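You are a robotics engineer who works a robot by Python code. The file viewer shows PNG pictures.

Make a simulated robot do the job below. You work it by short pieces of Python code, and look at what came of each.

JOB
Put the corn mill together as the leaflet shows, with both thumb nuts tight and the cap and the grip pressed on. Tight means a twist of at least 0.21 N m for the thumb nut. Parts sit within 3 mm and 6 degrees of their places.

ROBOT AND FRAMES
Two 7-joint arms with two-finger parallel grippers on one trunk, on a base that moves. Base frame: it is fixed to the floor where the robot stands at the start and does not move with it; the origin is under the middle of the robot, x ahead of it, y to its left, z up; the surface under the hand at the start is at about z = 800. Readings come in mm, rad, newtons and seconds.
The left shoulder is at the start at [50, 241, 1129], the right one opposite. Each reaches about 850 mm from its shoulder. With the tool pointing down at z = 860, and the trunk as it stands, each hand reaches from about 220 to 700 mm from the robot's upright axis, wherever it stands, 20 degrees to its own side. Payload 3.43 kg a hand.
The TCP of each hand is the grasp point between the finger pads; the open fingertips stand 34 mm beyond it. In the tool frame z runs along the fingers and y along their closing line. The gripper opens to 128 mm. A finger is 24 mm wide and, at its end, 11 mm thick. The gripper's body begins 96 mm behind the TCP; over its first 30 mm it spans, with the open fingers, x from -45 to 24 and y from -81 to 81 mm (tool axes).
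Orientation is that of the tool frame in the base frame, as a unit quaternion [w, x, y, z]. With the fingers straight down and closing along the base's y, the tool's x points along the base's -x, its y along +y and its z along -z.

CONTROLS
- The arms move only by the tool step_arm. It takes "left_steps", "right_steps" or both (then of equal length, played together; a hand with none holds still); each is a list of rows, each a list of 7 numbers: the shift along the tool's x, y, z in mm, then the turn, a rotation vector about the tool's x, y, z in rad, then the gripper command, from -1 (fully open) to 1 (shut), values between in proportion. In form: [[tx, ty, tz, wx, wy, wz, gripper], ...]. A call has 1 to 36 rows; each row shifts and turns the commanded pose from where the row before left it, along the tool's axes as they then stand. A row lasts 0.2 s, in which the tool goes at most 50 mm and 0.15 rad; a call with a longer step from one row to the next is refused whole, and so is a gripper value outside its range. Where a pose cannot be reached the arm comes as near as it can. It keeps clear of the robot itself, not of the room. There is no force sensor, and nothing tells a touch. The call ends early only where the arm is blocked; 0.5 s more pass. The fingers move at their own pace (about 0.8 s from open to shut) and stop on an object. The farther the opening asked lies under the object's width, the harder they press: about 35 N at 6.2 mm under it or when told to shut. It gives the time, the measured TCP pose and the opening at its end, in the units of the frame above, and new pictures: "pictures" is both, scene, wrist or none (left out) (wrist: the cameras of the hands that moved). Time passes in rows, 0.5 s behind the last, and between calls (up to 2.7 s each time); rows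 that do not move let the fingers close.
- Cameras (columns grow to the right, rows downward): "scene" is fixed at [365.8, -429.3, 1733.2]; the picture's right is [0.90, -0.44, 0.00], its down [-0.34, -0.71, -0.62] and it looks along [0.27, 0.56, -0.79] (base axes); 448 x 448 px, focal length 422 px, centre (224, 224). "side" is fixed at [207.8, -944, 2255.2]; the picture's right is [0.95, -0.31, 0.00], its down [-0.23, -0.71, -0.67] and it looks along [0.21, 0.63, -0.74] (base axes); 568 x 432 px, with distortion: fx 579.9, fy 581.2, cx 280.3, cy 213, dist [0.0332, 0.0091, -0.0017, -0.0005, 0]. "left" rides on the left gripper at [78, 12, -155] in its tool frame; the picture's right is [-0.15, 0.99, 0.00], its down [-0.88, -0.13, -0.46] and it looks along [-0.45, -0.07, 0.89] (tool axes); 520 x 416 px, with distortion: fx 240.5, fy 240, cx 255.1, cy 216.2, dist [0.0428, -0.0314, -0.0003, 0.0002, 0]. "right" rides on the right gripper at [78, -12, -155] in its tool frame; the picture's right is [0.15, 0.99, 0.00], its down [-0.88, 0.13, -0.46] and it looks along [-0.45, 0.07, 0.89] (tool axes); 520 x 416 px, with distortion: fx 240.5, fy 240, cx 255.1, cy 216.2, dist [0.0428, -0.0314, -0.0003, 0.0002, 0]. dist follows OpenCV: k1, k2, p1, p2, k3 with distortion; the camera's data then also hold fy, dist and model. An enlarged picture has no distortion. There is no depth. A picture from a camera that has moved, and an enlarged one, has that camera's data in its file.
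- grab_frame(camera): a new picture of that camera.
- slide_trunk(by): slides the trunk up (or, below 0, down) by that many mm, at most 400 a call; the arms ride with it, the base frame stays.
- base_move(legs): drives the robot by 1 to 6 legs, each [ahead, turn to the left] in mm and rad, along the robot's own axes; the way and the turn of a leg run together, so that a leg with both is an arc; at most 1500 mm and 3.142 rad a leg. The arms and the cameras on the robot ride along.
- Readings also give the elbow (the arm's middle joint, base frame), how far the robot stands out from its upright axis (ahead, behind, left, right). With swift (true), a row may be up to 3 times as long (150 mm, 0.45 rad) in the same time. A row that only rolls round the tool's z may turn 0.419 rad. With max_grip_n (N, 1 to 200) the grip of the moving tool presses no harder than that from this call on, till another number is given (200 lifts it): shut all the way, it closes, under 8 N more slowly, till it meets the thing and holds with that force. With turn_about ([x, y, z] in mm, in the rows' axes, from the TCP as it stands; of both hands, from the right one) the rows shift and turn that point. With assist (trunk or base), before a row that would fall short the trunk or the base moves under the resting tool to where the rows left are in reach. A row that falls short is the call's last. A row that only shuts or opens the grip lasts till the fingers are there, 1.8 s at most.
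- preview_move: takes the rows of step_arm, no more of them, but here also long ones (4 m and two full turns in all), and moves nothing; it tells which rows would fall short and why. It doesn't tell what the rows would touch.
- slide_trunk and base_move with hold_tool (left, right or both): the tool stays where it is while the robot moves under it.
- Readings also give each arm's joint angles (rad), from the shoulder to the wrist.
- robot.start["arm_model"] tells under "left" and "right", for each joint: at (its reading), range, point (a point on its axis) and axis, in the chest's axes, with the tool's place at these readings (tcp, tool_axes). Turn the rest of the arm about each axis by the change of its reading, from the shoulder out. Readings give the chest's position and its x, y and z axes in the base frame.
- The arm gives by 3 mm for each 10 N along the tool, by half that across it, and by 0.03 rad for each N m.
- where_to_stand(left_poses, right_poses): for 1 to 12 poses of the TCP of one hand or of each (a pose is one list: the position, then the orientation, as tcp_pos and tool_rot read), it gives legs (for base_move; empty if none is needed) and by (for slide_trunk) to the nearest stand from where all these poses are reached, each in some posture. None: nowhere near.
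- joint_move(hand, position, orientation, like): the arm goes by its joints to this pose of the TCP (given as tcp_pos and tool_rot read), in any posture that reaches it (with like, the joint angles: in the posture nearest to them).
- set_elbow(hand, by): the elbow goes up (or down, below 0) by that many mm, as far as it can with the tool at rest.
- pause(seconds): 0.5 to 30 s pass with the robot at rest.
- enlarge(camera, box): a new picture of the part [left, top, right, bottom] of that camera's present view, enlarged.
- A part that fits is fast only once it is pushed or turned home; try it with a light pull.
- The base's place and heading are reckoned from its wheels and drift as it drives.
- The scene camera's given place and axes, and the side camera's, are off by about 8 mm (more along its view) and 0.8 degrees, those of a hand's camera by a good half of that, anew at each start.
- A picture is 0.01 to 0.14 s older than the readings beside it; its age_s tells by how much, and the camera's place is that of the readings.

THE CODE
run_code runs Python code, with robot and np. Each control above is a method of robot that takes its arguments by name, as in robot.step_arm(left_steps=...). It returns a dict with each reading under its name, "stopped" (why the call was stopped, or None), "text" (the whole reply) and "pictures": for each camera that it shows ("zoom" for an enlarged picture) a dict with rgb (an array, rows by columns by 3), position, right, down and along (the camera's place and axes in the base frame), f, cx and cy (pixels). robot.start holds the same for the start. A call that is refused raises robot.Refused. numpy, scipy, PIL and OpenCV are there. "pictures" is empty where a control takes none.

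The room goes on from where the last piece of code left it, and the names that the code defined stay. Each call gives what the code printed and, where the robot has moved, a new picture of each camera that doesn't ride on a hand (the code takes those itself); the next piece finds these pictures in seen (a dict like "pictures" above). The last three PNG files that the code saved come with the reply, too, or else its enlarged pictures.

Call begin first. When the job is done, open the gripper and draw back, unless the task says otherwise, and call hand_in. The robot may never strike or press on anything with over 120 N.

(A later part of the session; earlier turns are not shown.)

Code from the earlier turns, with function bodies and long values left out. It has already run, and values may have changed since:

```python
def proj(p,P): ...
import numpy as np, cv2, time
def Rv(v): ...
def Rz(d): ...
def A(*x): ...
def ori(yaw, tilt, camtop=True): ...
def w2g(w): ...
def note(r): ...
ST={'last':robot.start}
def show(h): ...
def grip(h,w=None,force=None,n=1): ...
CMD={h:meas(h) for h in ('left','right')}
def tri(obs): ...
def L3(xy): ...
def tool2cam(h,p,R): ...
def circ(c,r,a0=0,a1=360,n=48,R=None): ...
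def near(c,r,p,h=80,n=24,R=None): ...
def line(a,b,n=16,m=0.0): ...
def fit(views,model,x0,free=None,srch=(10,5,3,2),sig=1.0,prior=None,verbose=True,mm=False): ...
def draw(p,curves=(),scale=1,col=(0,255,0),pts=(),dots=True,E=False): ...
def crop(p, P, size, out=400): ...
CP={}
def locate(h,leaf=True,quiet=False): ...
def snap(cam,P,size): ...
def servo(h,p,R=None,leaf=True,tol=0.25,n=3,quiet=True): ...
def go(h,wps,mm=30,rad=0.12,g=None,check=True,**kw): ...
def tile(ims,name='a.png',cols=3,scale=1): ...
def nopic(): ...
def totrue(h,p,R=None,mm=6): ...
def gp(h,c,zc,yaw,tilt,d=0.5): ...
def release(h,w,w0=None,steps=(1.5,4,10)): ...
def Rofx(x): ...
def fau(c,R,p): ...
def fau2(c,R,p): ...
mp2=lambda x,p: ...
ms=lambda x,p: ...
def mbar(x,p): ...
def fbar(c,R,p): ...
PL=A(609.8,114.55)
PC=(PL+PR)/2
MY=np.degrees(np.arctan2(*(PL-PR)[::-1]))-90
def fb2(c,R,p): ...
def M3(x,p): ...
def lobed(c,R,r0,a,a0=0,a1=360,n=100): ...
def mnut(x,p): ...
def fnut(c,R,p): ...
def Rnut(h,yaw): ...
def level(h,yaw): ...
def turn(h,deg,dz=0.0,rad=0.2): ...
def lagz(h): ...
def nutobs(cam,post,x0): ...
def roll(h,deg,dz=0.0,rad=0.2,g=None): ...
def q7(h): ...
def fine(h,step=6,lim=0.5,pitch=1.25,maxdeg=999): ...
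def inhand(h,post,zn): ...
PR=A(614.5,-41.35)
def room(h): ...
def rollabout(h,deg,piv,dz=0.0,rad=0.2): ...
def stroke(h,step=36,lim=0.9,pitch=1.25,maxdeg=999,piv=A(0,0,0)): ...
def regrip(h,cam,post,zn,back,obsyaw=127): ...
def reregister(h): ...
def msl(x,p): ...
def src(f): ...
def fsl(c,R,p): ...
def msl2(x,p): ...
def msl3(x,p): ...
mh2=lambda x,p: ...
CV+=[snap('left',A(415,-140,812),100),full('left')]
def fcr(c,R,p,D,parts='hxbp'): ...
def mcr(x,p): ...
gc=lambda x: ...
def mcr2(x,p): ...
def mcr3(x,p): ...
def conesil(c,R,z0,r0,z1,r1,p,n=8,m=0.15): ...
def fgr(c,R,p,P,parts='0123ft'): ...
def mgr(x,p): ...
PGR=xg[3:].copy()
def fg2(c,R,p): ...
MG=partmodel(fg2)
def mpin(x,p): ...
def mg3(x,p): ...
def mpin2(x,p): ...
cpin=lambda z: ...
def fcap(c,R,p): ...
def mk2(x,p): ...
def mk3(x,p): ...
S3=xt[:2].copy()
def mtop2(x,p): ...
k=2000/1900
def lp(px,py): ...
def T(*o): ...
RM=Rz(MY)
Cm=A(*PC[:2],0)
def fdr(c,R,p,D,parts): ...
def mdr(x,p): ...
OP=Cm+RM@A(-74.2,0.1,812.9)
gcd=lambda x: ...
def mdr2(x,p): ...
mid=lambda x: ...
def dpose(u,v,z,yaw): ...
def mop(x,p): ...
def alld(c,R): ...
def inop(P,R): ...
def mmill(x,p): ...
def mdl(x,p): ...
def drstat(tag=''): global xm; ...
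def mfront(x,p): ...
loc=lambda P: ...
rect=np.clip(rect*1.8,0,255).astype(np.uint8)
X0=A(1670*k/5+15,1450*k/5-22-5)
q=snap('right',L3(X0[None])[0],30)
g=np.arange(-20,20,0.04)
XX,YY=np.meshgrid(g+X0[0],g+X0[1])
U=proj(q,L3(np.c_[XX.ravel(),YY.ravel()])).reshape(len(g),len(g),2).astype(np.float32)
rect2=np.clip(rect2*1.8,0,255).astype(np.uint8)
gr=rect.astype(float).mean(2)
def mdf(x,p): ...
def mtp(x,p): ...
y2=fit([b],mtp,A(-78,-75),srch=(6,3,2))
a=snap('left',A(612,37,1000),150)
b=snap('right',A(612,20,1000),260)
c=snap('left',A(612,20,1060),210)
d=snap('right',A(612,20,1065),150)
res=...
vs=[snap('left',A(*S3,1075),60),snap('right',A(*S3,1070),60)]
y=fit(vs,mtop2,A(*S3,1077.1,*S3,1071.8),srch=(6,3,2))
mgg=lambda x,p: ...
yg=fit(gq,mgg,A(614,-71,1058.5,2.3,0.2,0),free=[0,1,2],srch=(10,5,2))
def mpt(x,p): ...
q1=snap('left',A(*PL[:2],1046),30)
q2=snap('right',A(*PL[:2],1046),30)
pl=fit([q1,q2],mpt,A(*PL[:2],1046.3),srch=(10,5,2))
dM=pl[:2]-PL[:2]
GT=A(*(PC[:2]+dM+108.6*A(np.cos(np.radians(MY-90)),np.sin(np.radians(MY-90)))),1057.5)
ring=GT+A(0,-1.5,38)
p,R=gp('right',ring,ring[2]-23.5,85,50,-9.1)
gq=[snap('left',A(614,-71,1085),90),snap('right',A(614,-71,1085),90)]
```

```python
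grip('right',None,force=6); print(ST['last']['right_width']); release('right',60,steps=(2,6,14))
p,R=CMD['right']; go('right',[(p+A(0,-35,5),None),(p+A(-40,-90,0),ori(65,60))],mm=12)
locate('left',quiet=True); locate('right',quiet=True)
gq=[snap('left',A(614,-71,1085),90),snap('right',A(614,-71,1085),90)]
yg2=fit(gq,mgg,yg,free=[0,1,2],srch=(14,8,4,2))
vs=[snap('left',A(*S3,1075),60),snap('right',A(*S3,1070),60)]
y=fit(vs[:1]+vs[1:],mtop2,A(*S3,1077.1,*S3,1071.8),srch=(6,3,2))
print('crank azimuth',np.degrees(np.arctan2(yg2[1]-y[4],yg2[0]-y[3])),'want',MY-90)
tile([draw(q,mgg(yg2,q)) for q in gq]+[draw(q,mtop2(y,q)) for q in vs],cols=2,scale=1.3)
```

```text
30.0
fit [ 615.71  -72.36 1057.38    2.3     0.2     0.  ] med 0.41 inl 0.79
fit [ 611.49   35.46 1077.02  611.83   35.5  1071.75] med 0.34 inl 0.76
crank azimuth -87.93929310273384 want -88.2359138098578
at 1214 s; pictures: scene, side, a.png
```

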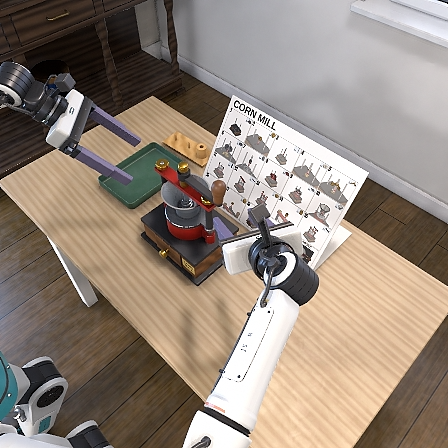

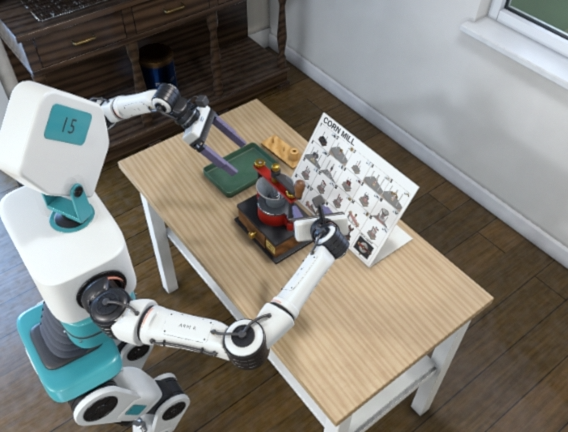

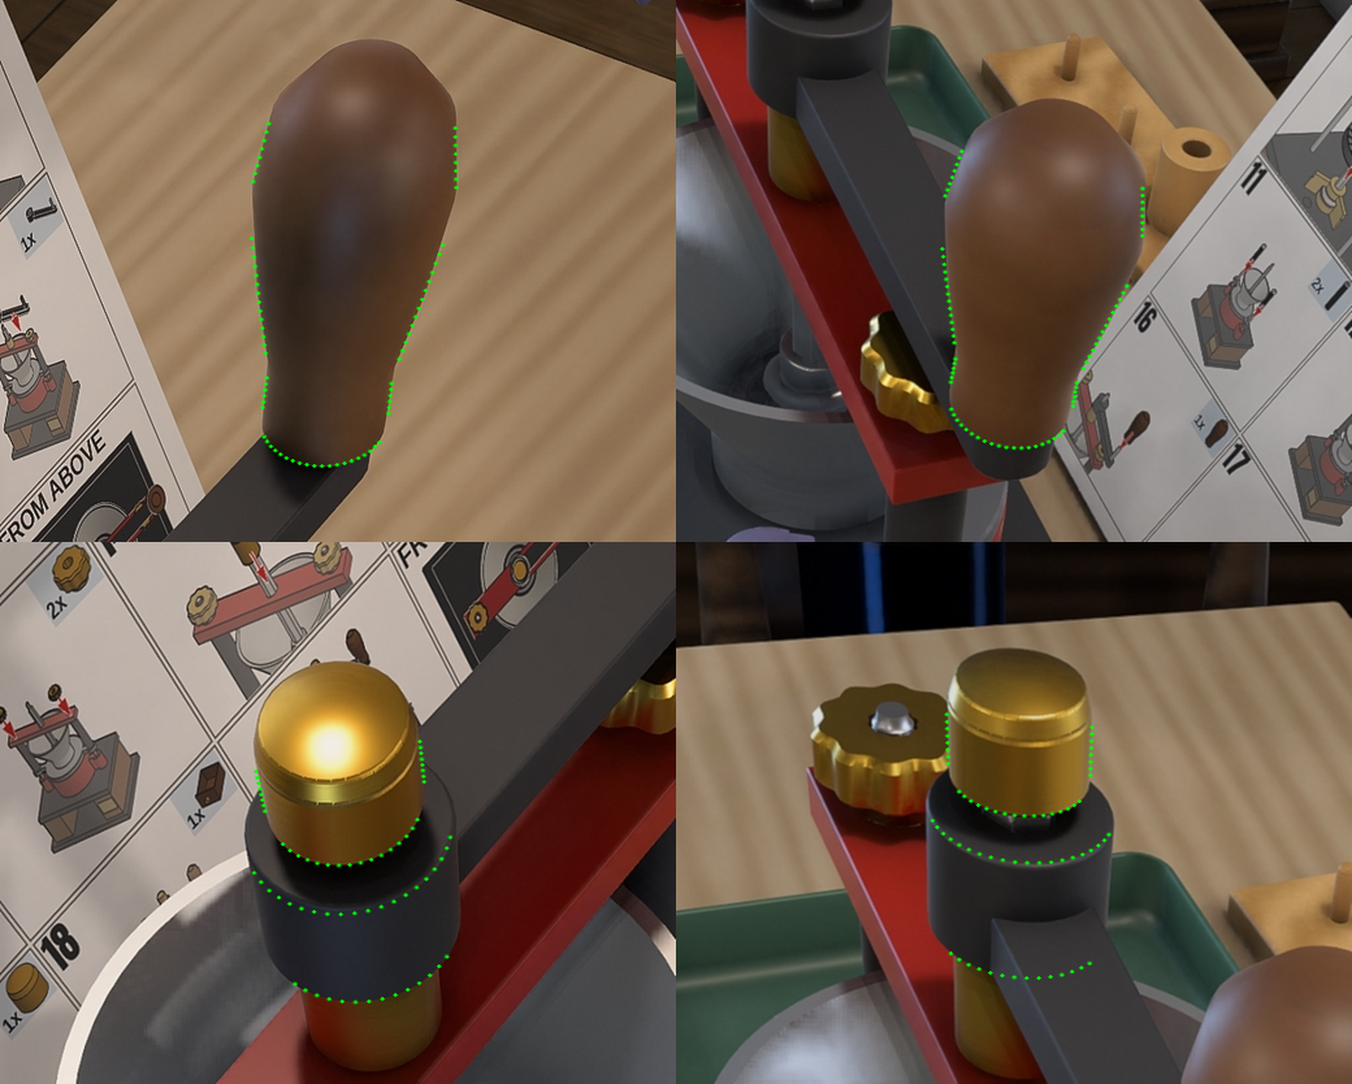

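```python
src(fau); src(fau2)
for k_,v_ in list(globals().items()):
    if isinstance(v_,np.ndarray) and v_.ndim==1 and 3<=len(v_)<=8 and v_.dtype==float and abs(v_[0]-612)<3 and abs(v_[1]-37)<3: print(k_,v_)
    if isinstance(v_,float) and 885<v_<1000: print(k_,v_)
va=[snap('left',A(612,36.5,968),50),snap('right',A(612,36.5,968),50)]
tile([q['rgb'] for q in va],cols=2,scale=1.6)
```

```text
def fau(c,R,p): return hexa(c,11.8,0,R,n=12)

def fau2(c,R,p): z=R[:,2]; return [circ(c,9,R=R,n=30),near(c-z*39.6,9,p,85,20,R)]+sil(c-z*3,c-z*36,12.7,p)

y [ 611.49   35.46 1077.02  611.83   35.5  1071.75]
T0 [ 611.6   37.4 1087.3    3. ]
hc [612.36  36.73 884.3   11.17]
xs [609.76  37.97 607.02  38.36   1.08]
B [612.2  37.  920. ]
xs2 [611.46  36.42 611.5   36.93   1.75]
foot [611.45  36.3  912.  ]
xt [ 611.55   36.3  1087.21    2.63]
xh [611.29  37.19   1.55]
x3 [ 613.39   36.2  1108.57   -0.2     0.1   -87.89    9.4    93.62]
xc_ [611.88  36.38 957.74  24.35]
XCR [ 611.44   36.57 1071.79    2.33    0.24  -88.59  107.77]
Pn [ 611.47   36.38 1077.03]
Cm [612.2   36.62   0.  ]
at 1214 s; pictures: a.png
```

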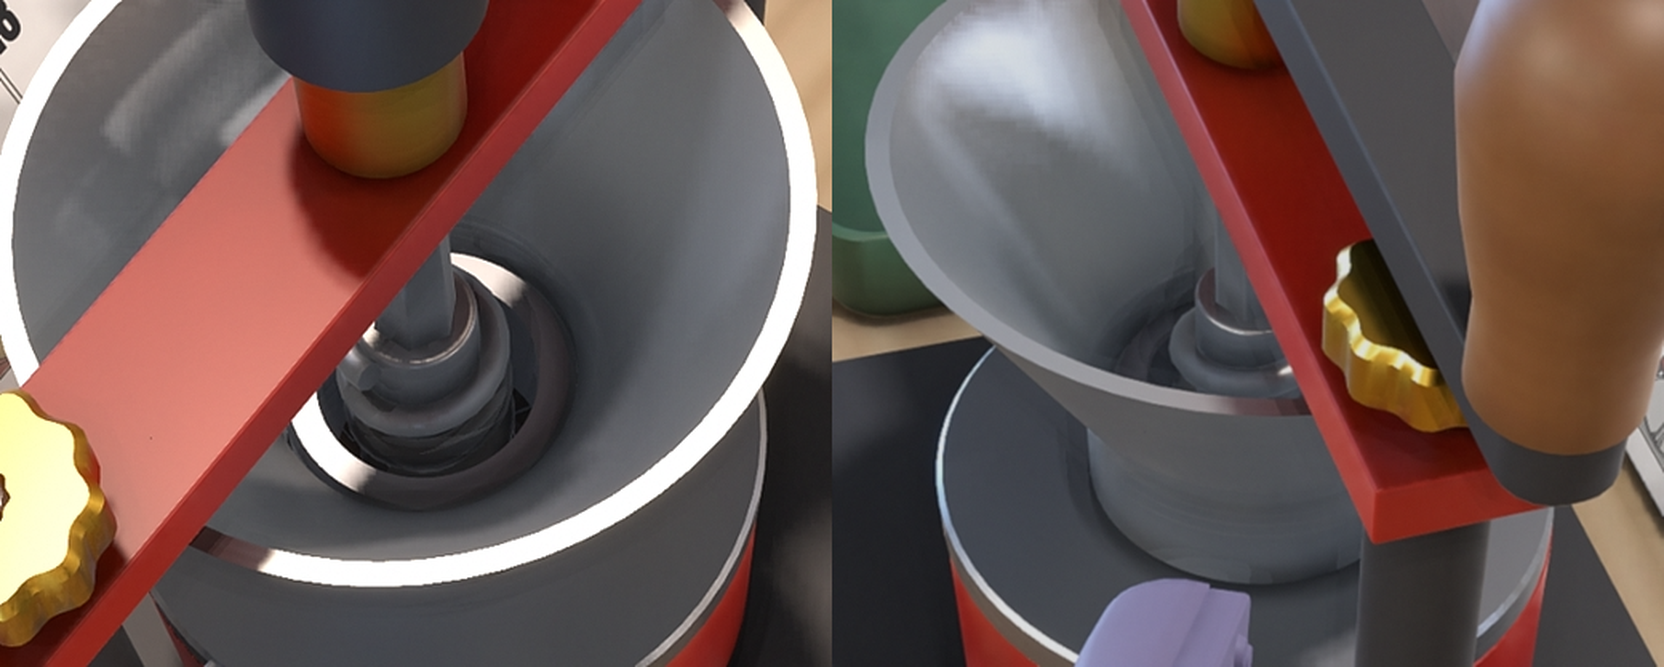

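```python
mat=lambda x,p:[near(x[:3],8.6,p,50,20)]
print(tri([(va[0],418/1.6,322/1.6),(va[1],(1246-832)/1.6,296/1.6)]))
za=fit(va,mat,A(611.8,36.2,973),free=[2],srch=(12,6,3))
old=crop(CV[9],A(612,36.5,968),70,416)
tile([draw(q,[circ(za[:3],8.6,n=30)]) for q in va+[old]],cols=3,scale=1.27)
```

```text
(array([610.81,  37.56, 976.24]), array([0.12, 0.12]))
fit [611.8   36.2  977.48] med 0.69 inl 0.65
at 1214 s; pictures: a.png
```

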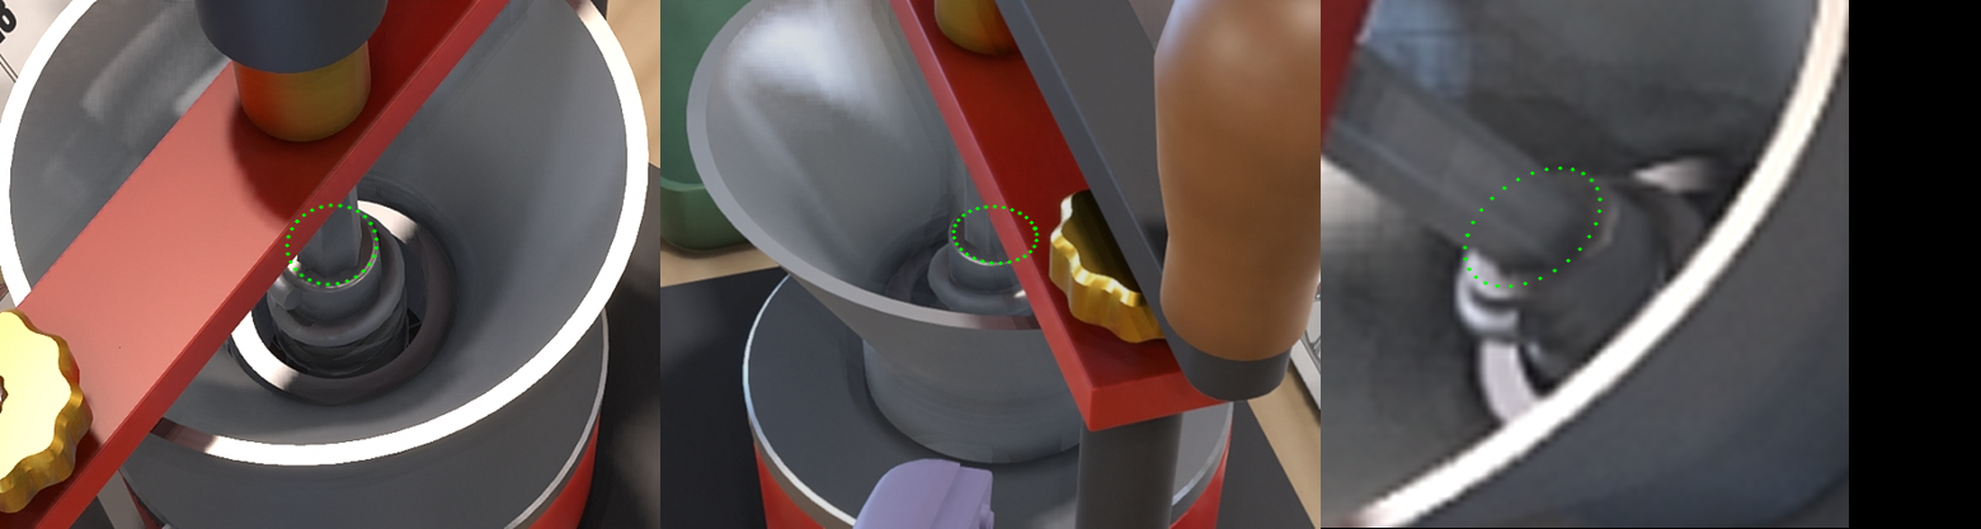

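```python
cands=[]
def walk(name,v_,depth=0):
    if isinstance(v_,dict) and 'rgb' in v_ and 'position' in v_ and 'f' in v_:
        try:
            u=proj(v_,A(612,36.5,976))[0]; z=(A(612,36.5,976)-v_['position'])@v_['along']; h_,w_=v_['rgb'].shape[:2]
            if z>0 and 10<u[0]<w_-10 and 10<u[1]<h_-10 and v_['f']/z>1.8: cands.append((name,v_,v_['f']/z))
        except Exception as e: pass
    elif isinstance(v_,(list,tuple)) and depth<2 and len(v_)<60:
        for i,x_ in enumerate(v_): walk(f'{name}[{i}]',x_,depth+1)
for k_,v_ in list(globals().items()):
    if k_!='cands': walk(k_,v_)
print([(n,round(s_,1)) for n,_,s_ in cands])
tile([cv2.putText(draw(crop(v_,A(612,36.5,972),55,330),[circ(A(611.8,36.4,976.5),8.8,n=30)]),n,(5,20),0,0.7,(255,255,0),2) for n,v_,_ in cands[:18]],cols=6)
```

```text
[('a', np.float64(2.6)), ('d', np.float64(2.2)), ('v2[2]', np.float64(2.5)), ('vv[1]', np.float64(2.5)), ('c_', np.float64(4.2)), ('gq[1]', np.float64(2.9)), ('va[0]', np.float64(4.1)), ('va[1]', np.float64(3.8)), ('old', np.float64(6.1))]
at 1214 s; pictures: a.png
```

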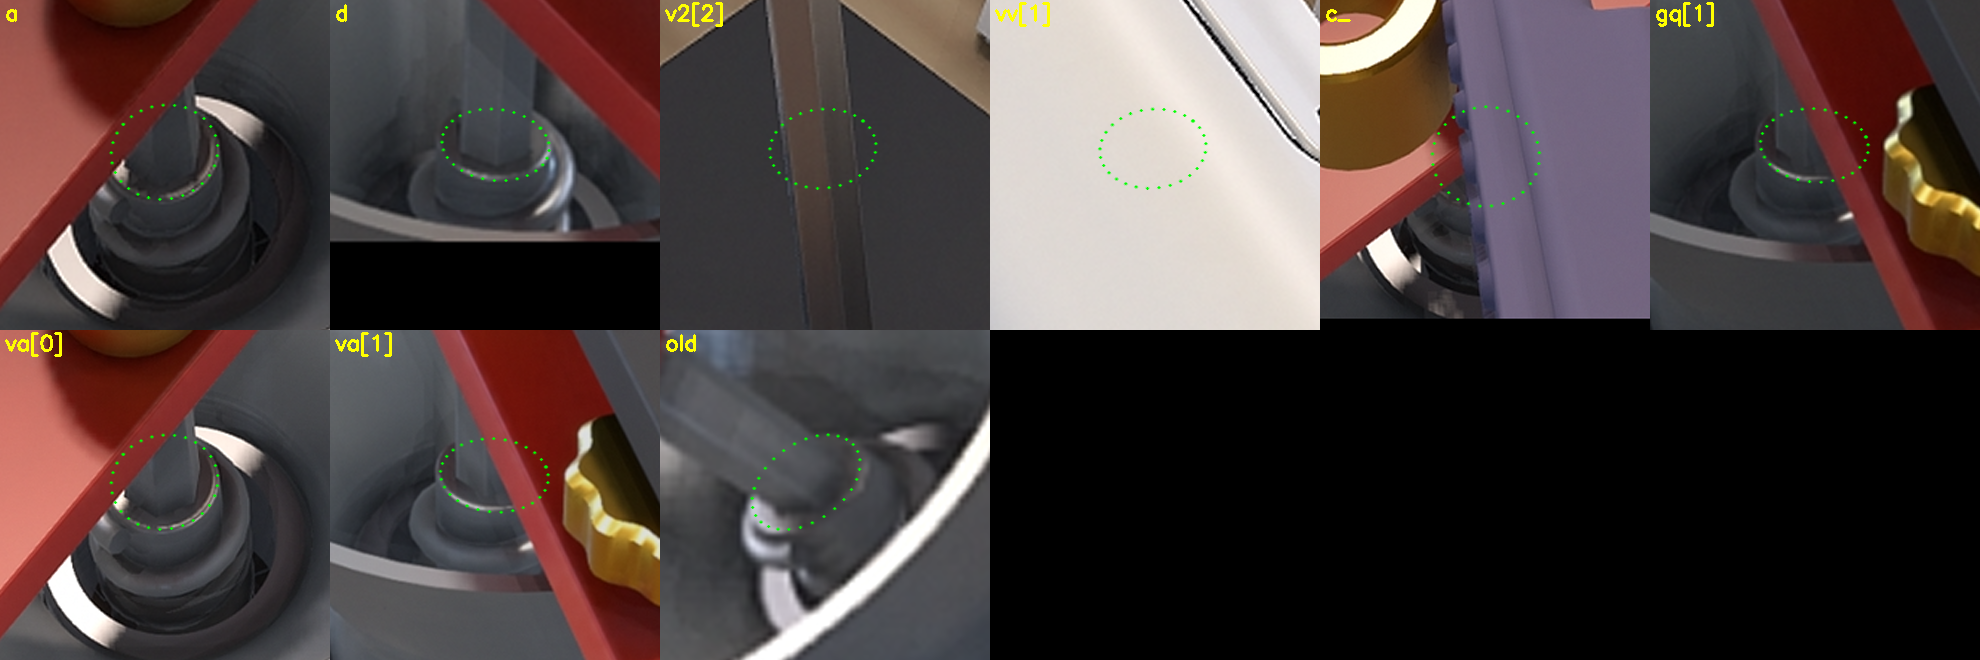

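```python
keep=CP['right']; Rt=Rv(np.radians([0.06,-0.01,-0.09]))@ori(65.1,62.2); CP['right']=tool2cam('right',A(576.9,-224.9,1109.5),Rt)
q=snap('right',A(601.7,-71.8,1098.1),100); CP['right']=keep; nopic()
f_=lambda P:proj(q,P)*1.5+[780,0]
print('pin top (seen 1241,369)',f_(A(614.3,-72.1,1087.15)))
for z in (973.5,975,976.5,978):
    u=f_(circ(A(611.6,36.6,z),9,n=200)); print(z,'left',u[u[:,0].argmin()].round(0),'low',u[u[:,1].argmax()].round(0))
u=f_(circ(A(611.9,36.4,1006.6),60,n=400)); print('hopper rim low',u[u[:,1].argmax()].round(0))
```

```text
pin top (seen 1241,369) [[1245.13  370.63]]
973.5 left [1034.  534.] low [1073.  558.]
975 left [1034.  529.] low [1073.  553.]
976.5 left [1034.  524.] low [1072.  548.]
978 left [1033.  519.] low [1072.  543.]
hopper rim low [1084.  584.]
at 1214 s; pictures: n.png
```

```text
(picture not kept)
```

```python
go('right',[(A(430,-270,1100),ori(45,58))],mm=25,g=-1.0)
go('left',[(A(430,290,1100),ori(-50,58))],mm=25,g=-1.0)
note(robot.pause(seconds=2)); locate('left',quiet=True); locate('right',quiet=True); show('left'); show('right')
sc=robot.enlarge(camera='scene',box=[80,110,300,330])['pictures']['zoom']
tile([snap('left',A(600,30,950),380)['rgb'],snap('right',A(600,30,950),380)['rgb'],sc['rgb']],cols=3,scale=1.27)
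```

```text
left p [ 431.2  290.2 1100. ] yaw/tilt/roll [-49.8  58.    0. ] w 127.9 q [ 1.06  1.5  -0.73  2.15 -1.19  0.88 -0.26] elb [  65.  602. 1134.] chestz 1139.1 stop None
right p [ 427.8 -269.9 1098.4] yaw/tilt/roll [44.9 57.9 -0.1] w 128.0 q [ 1.88  1.66 -1.57  2.02 -1.02  0.93 -0.5 ] elb [  12. -497. 1136.] chestz 1139.1 stop None
at 1221 s; pictures: scene, side, a.png
```

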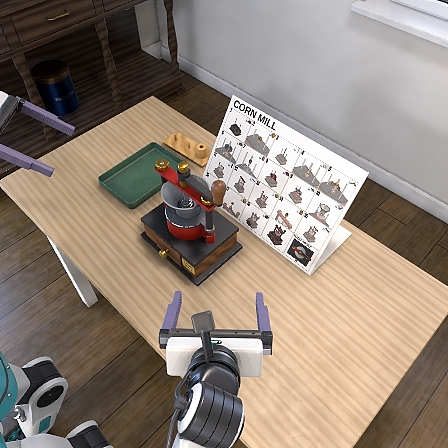

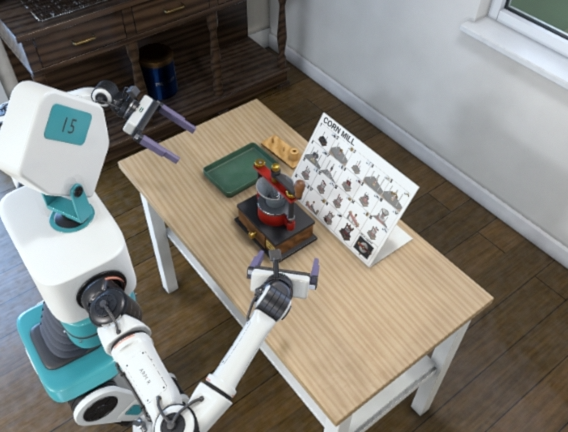

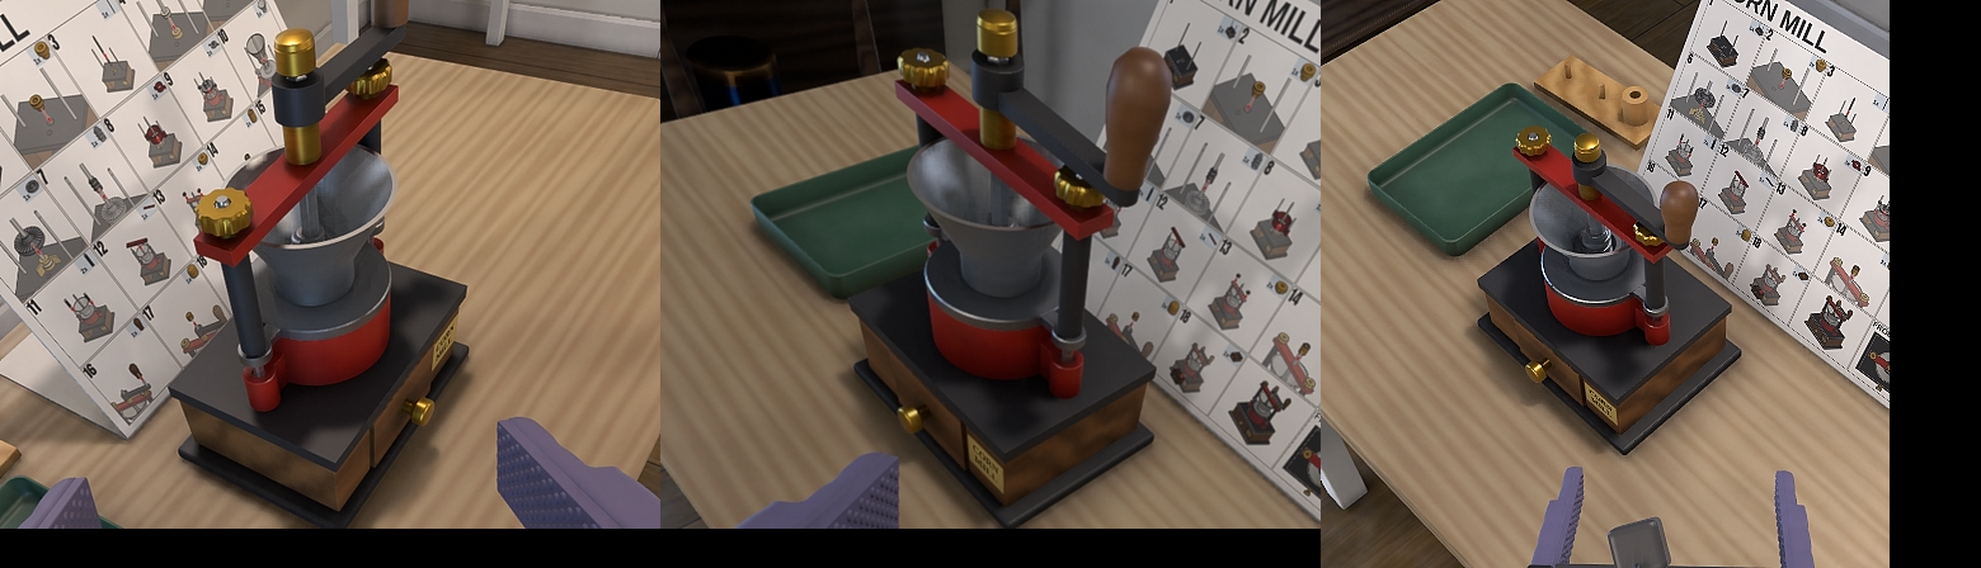

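Request:
hand_in()

```text
Handed in.
```

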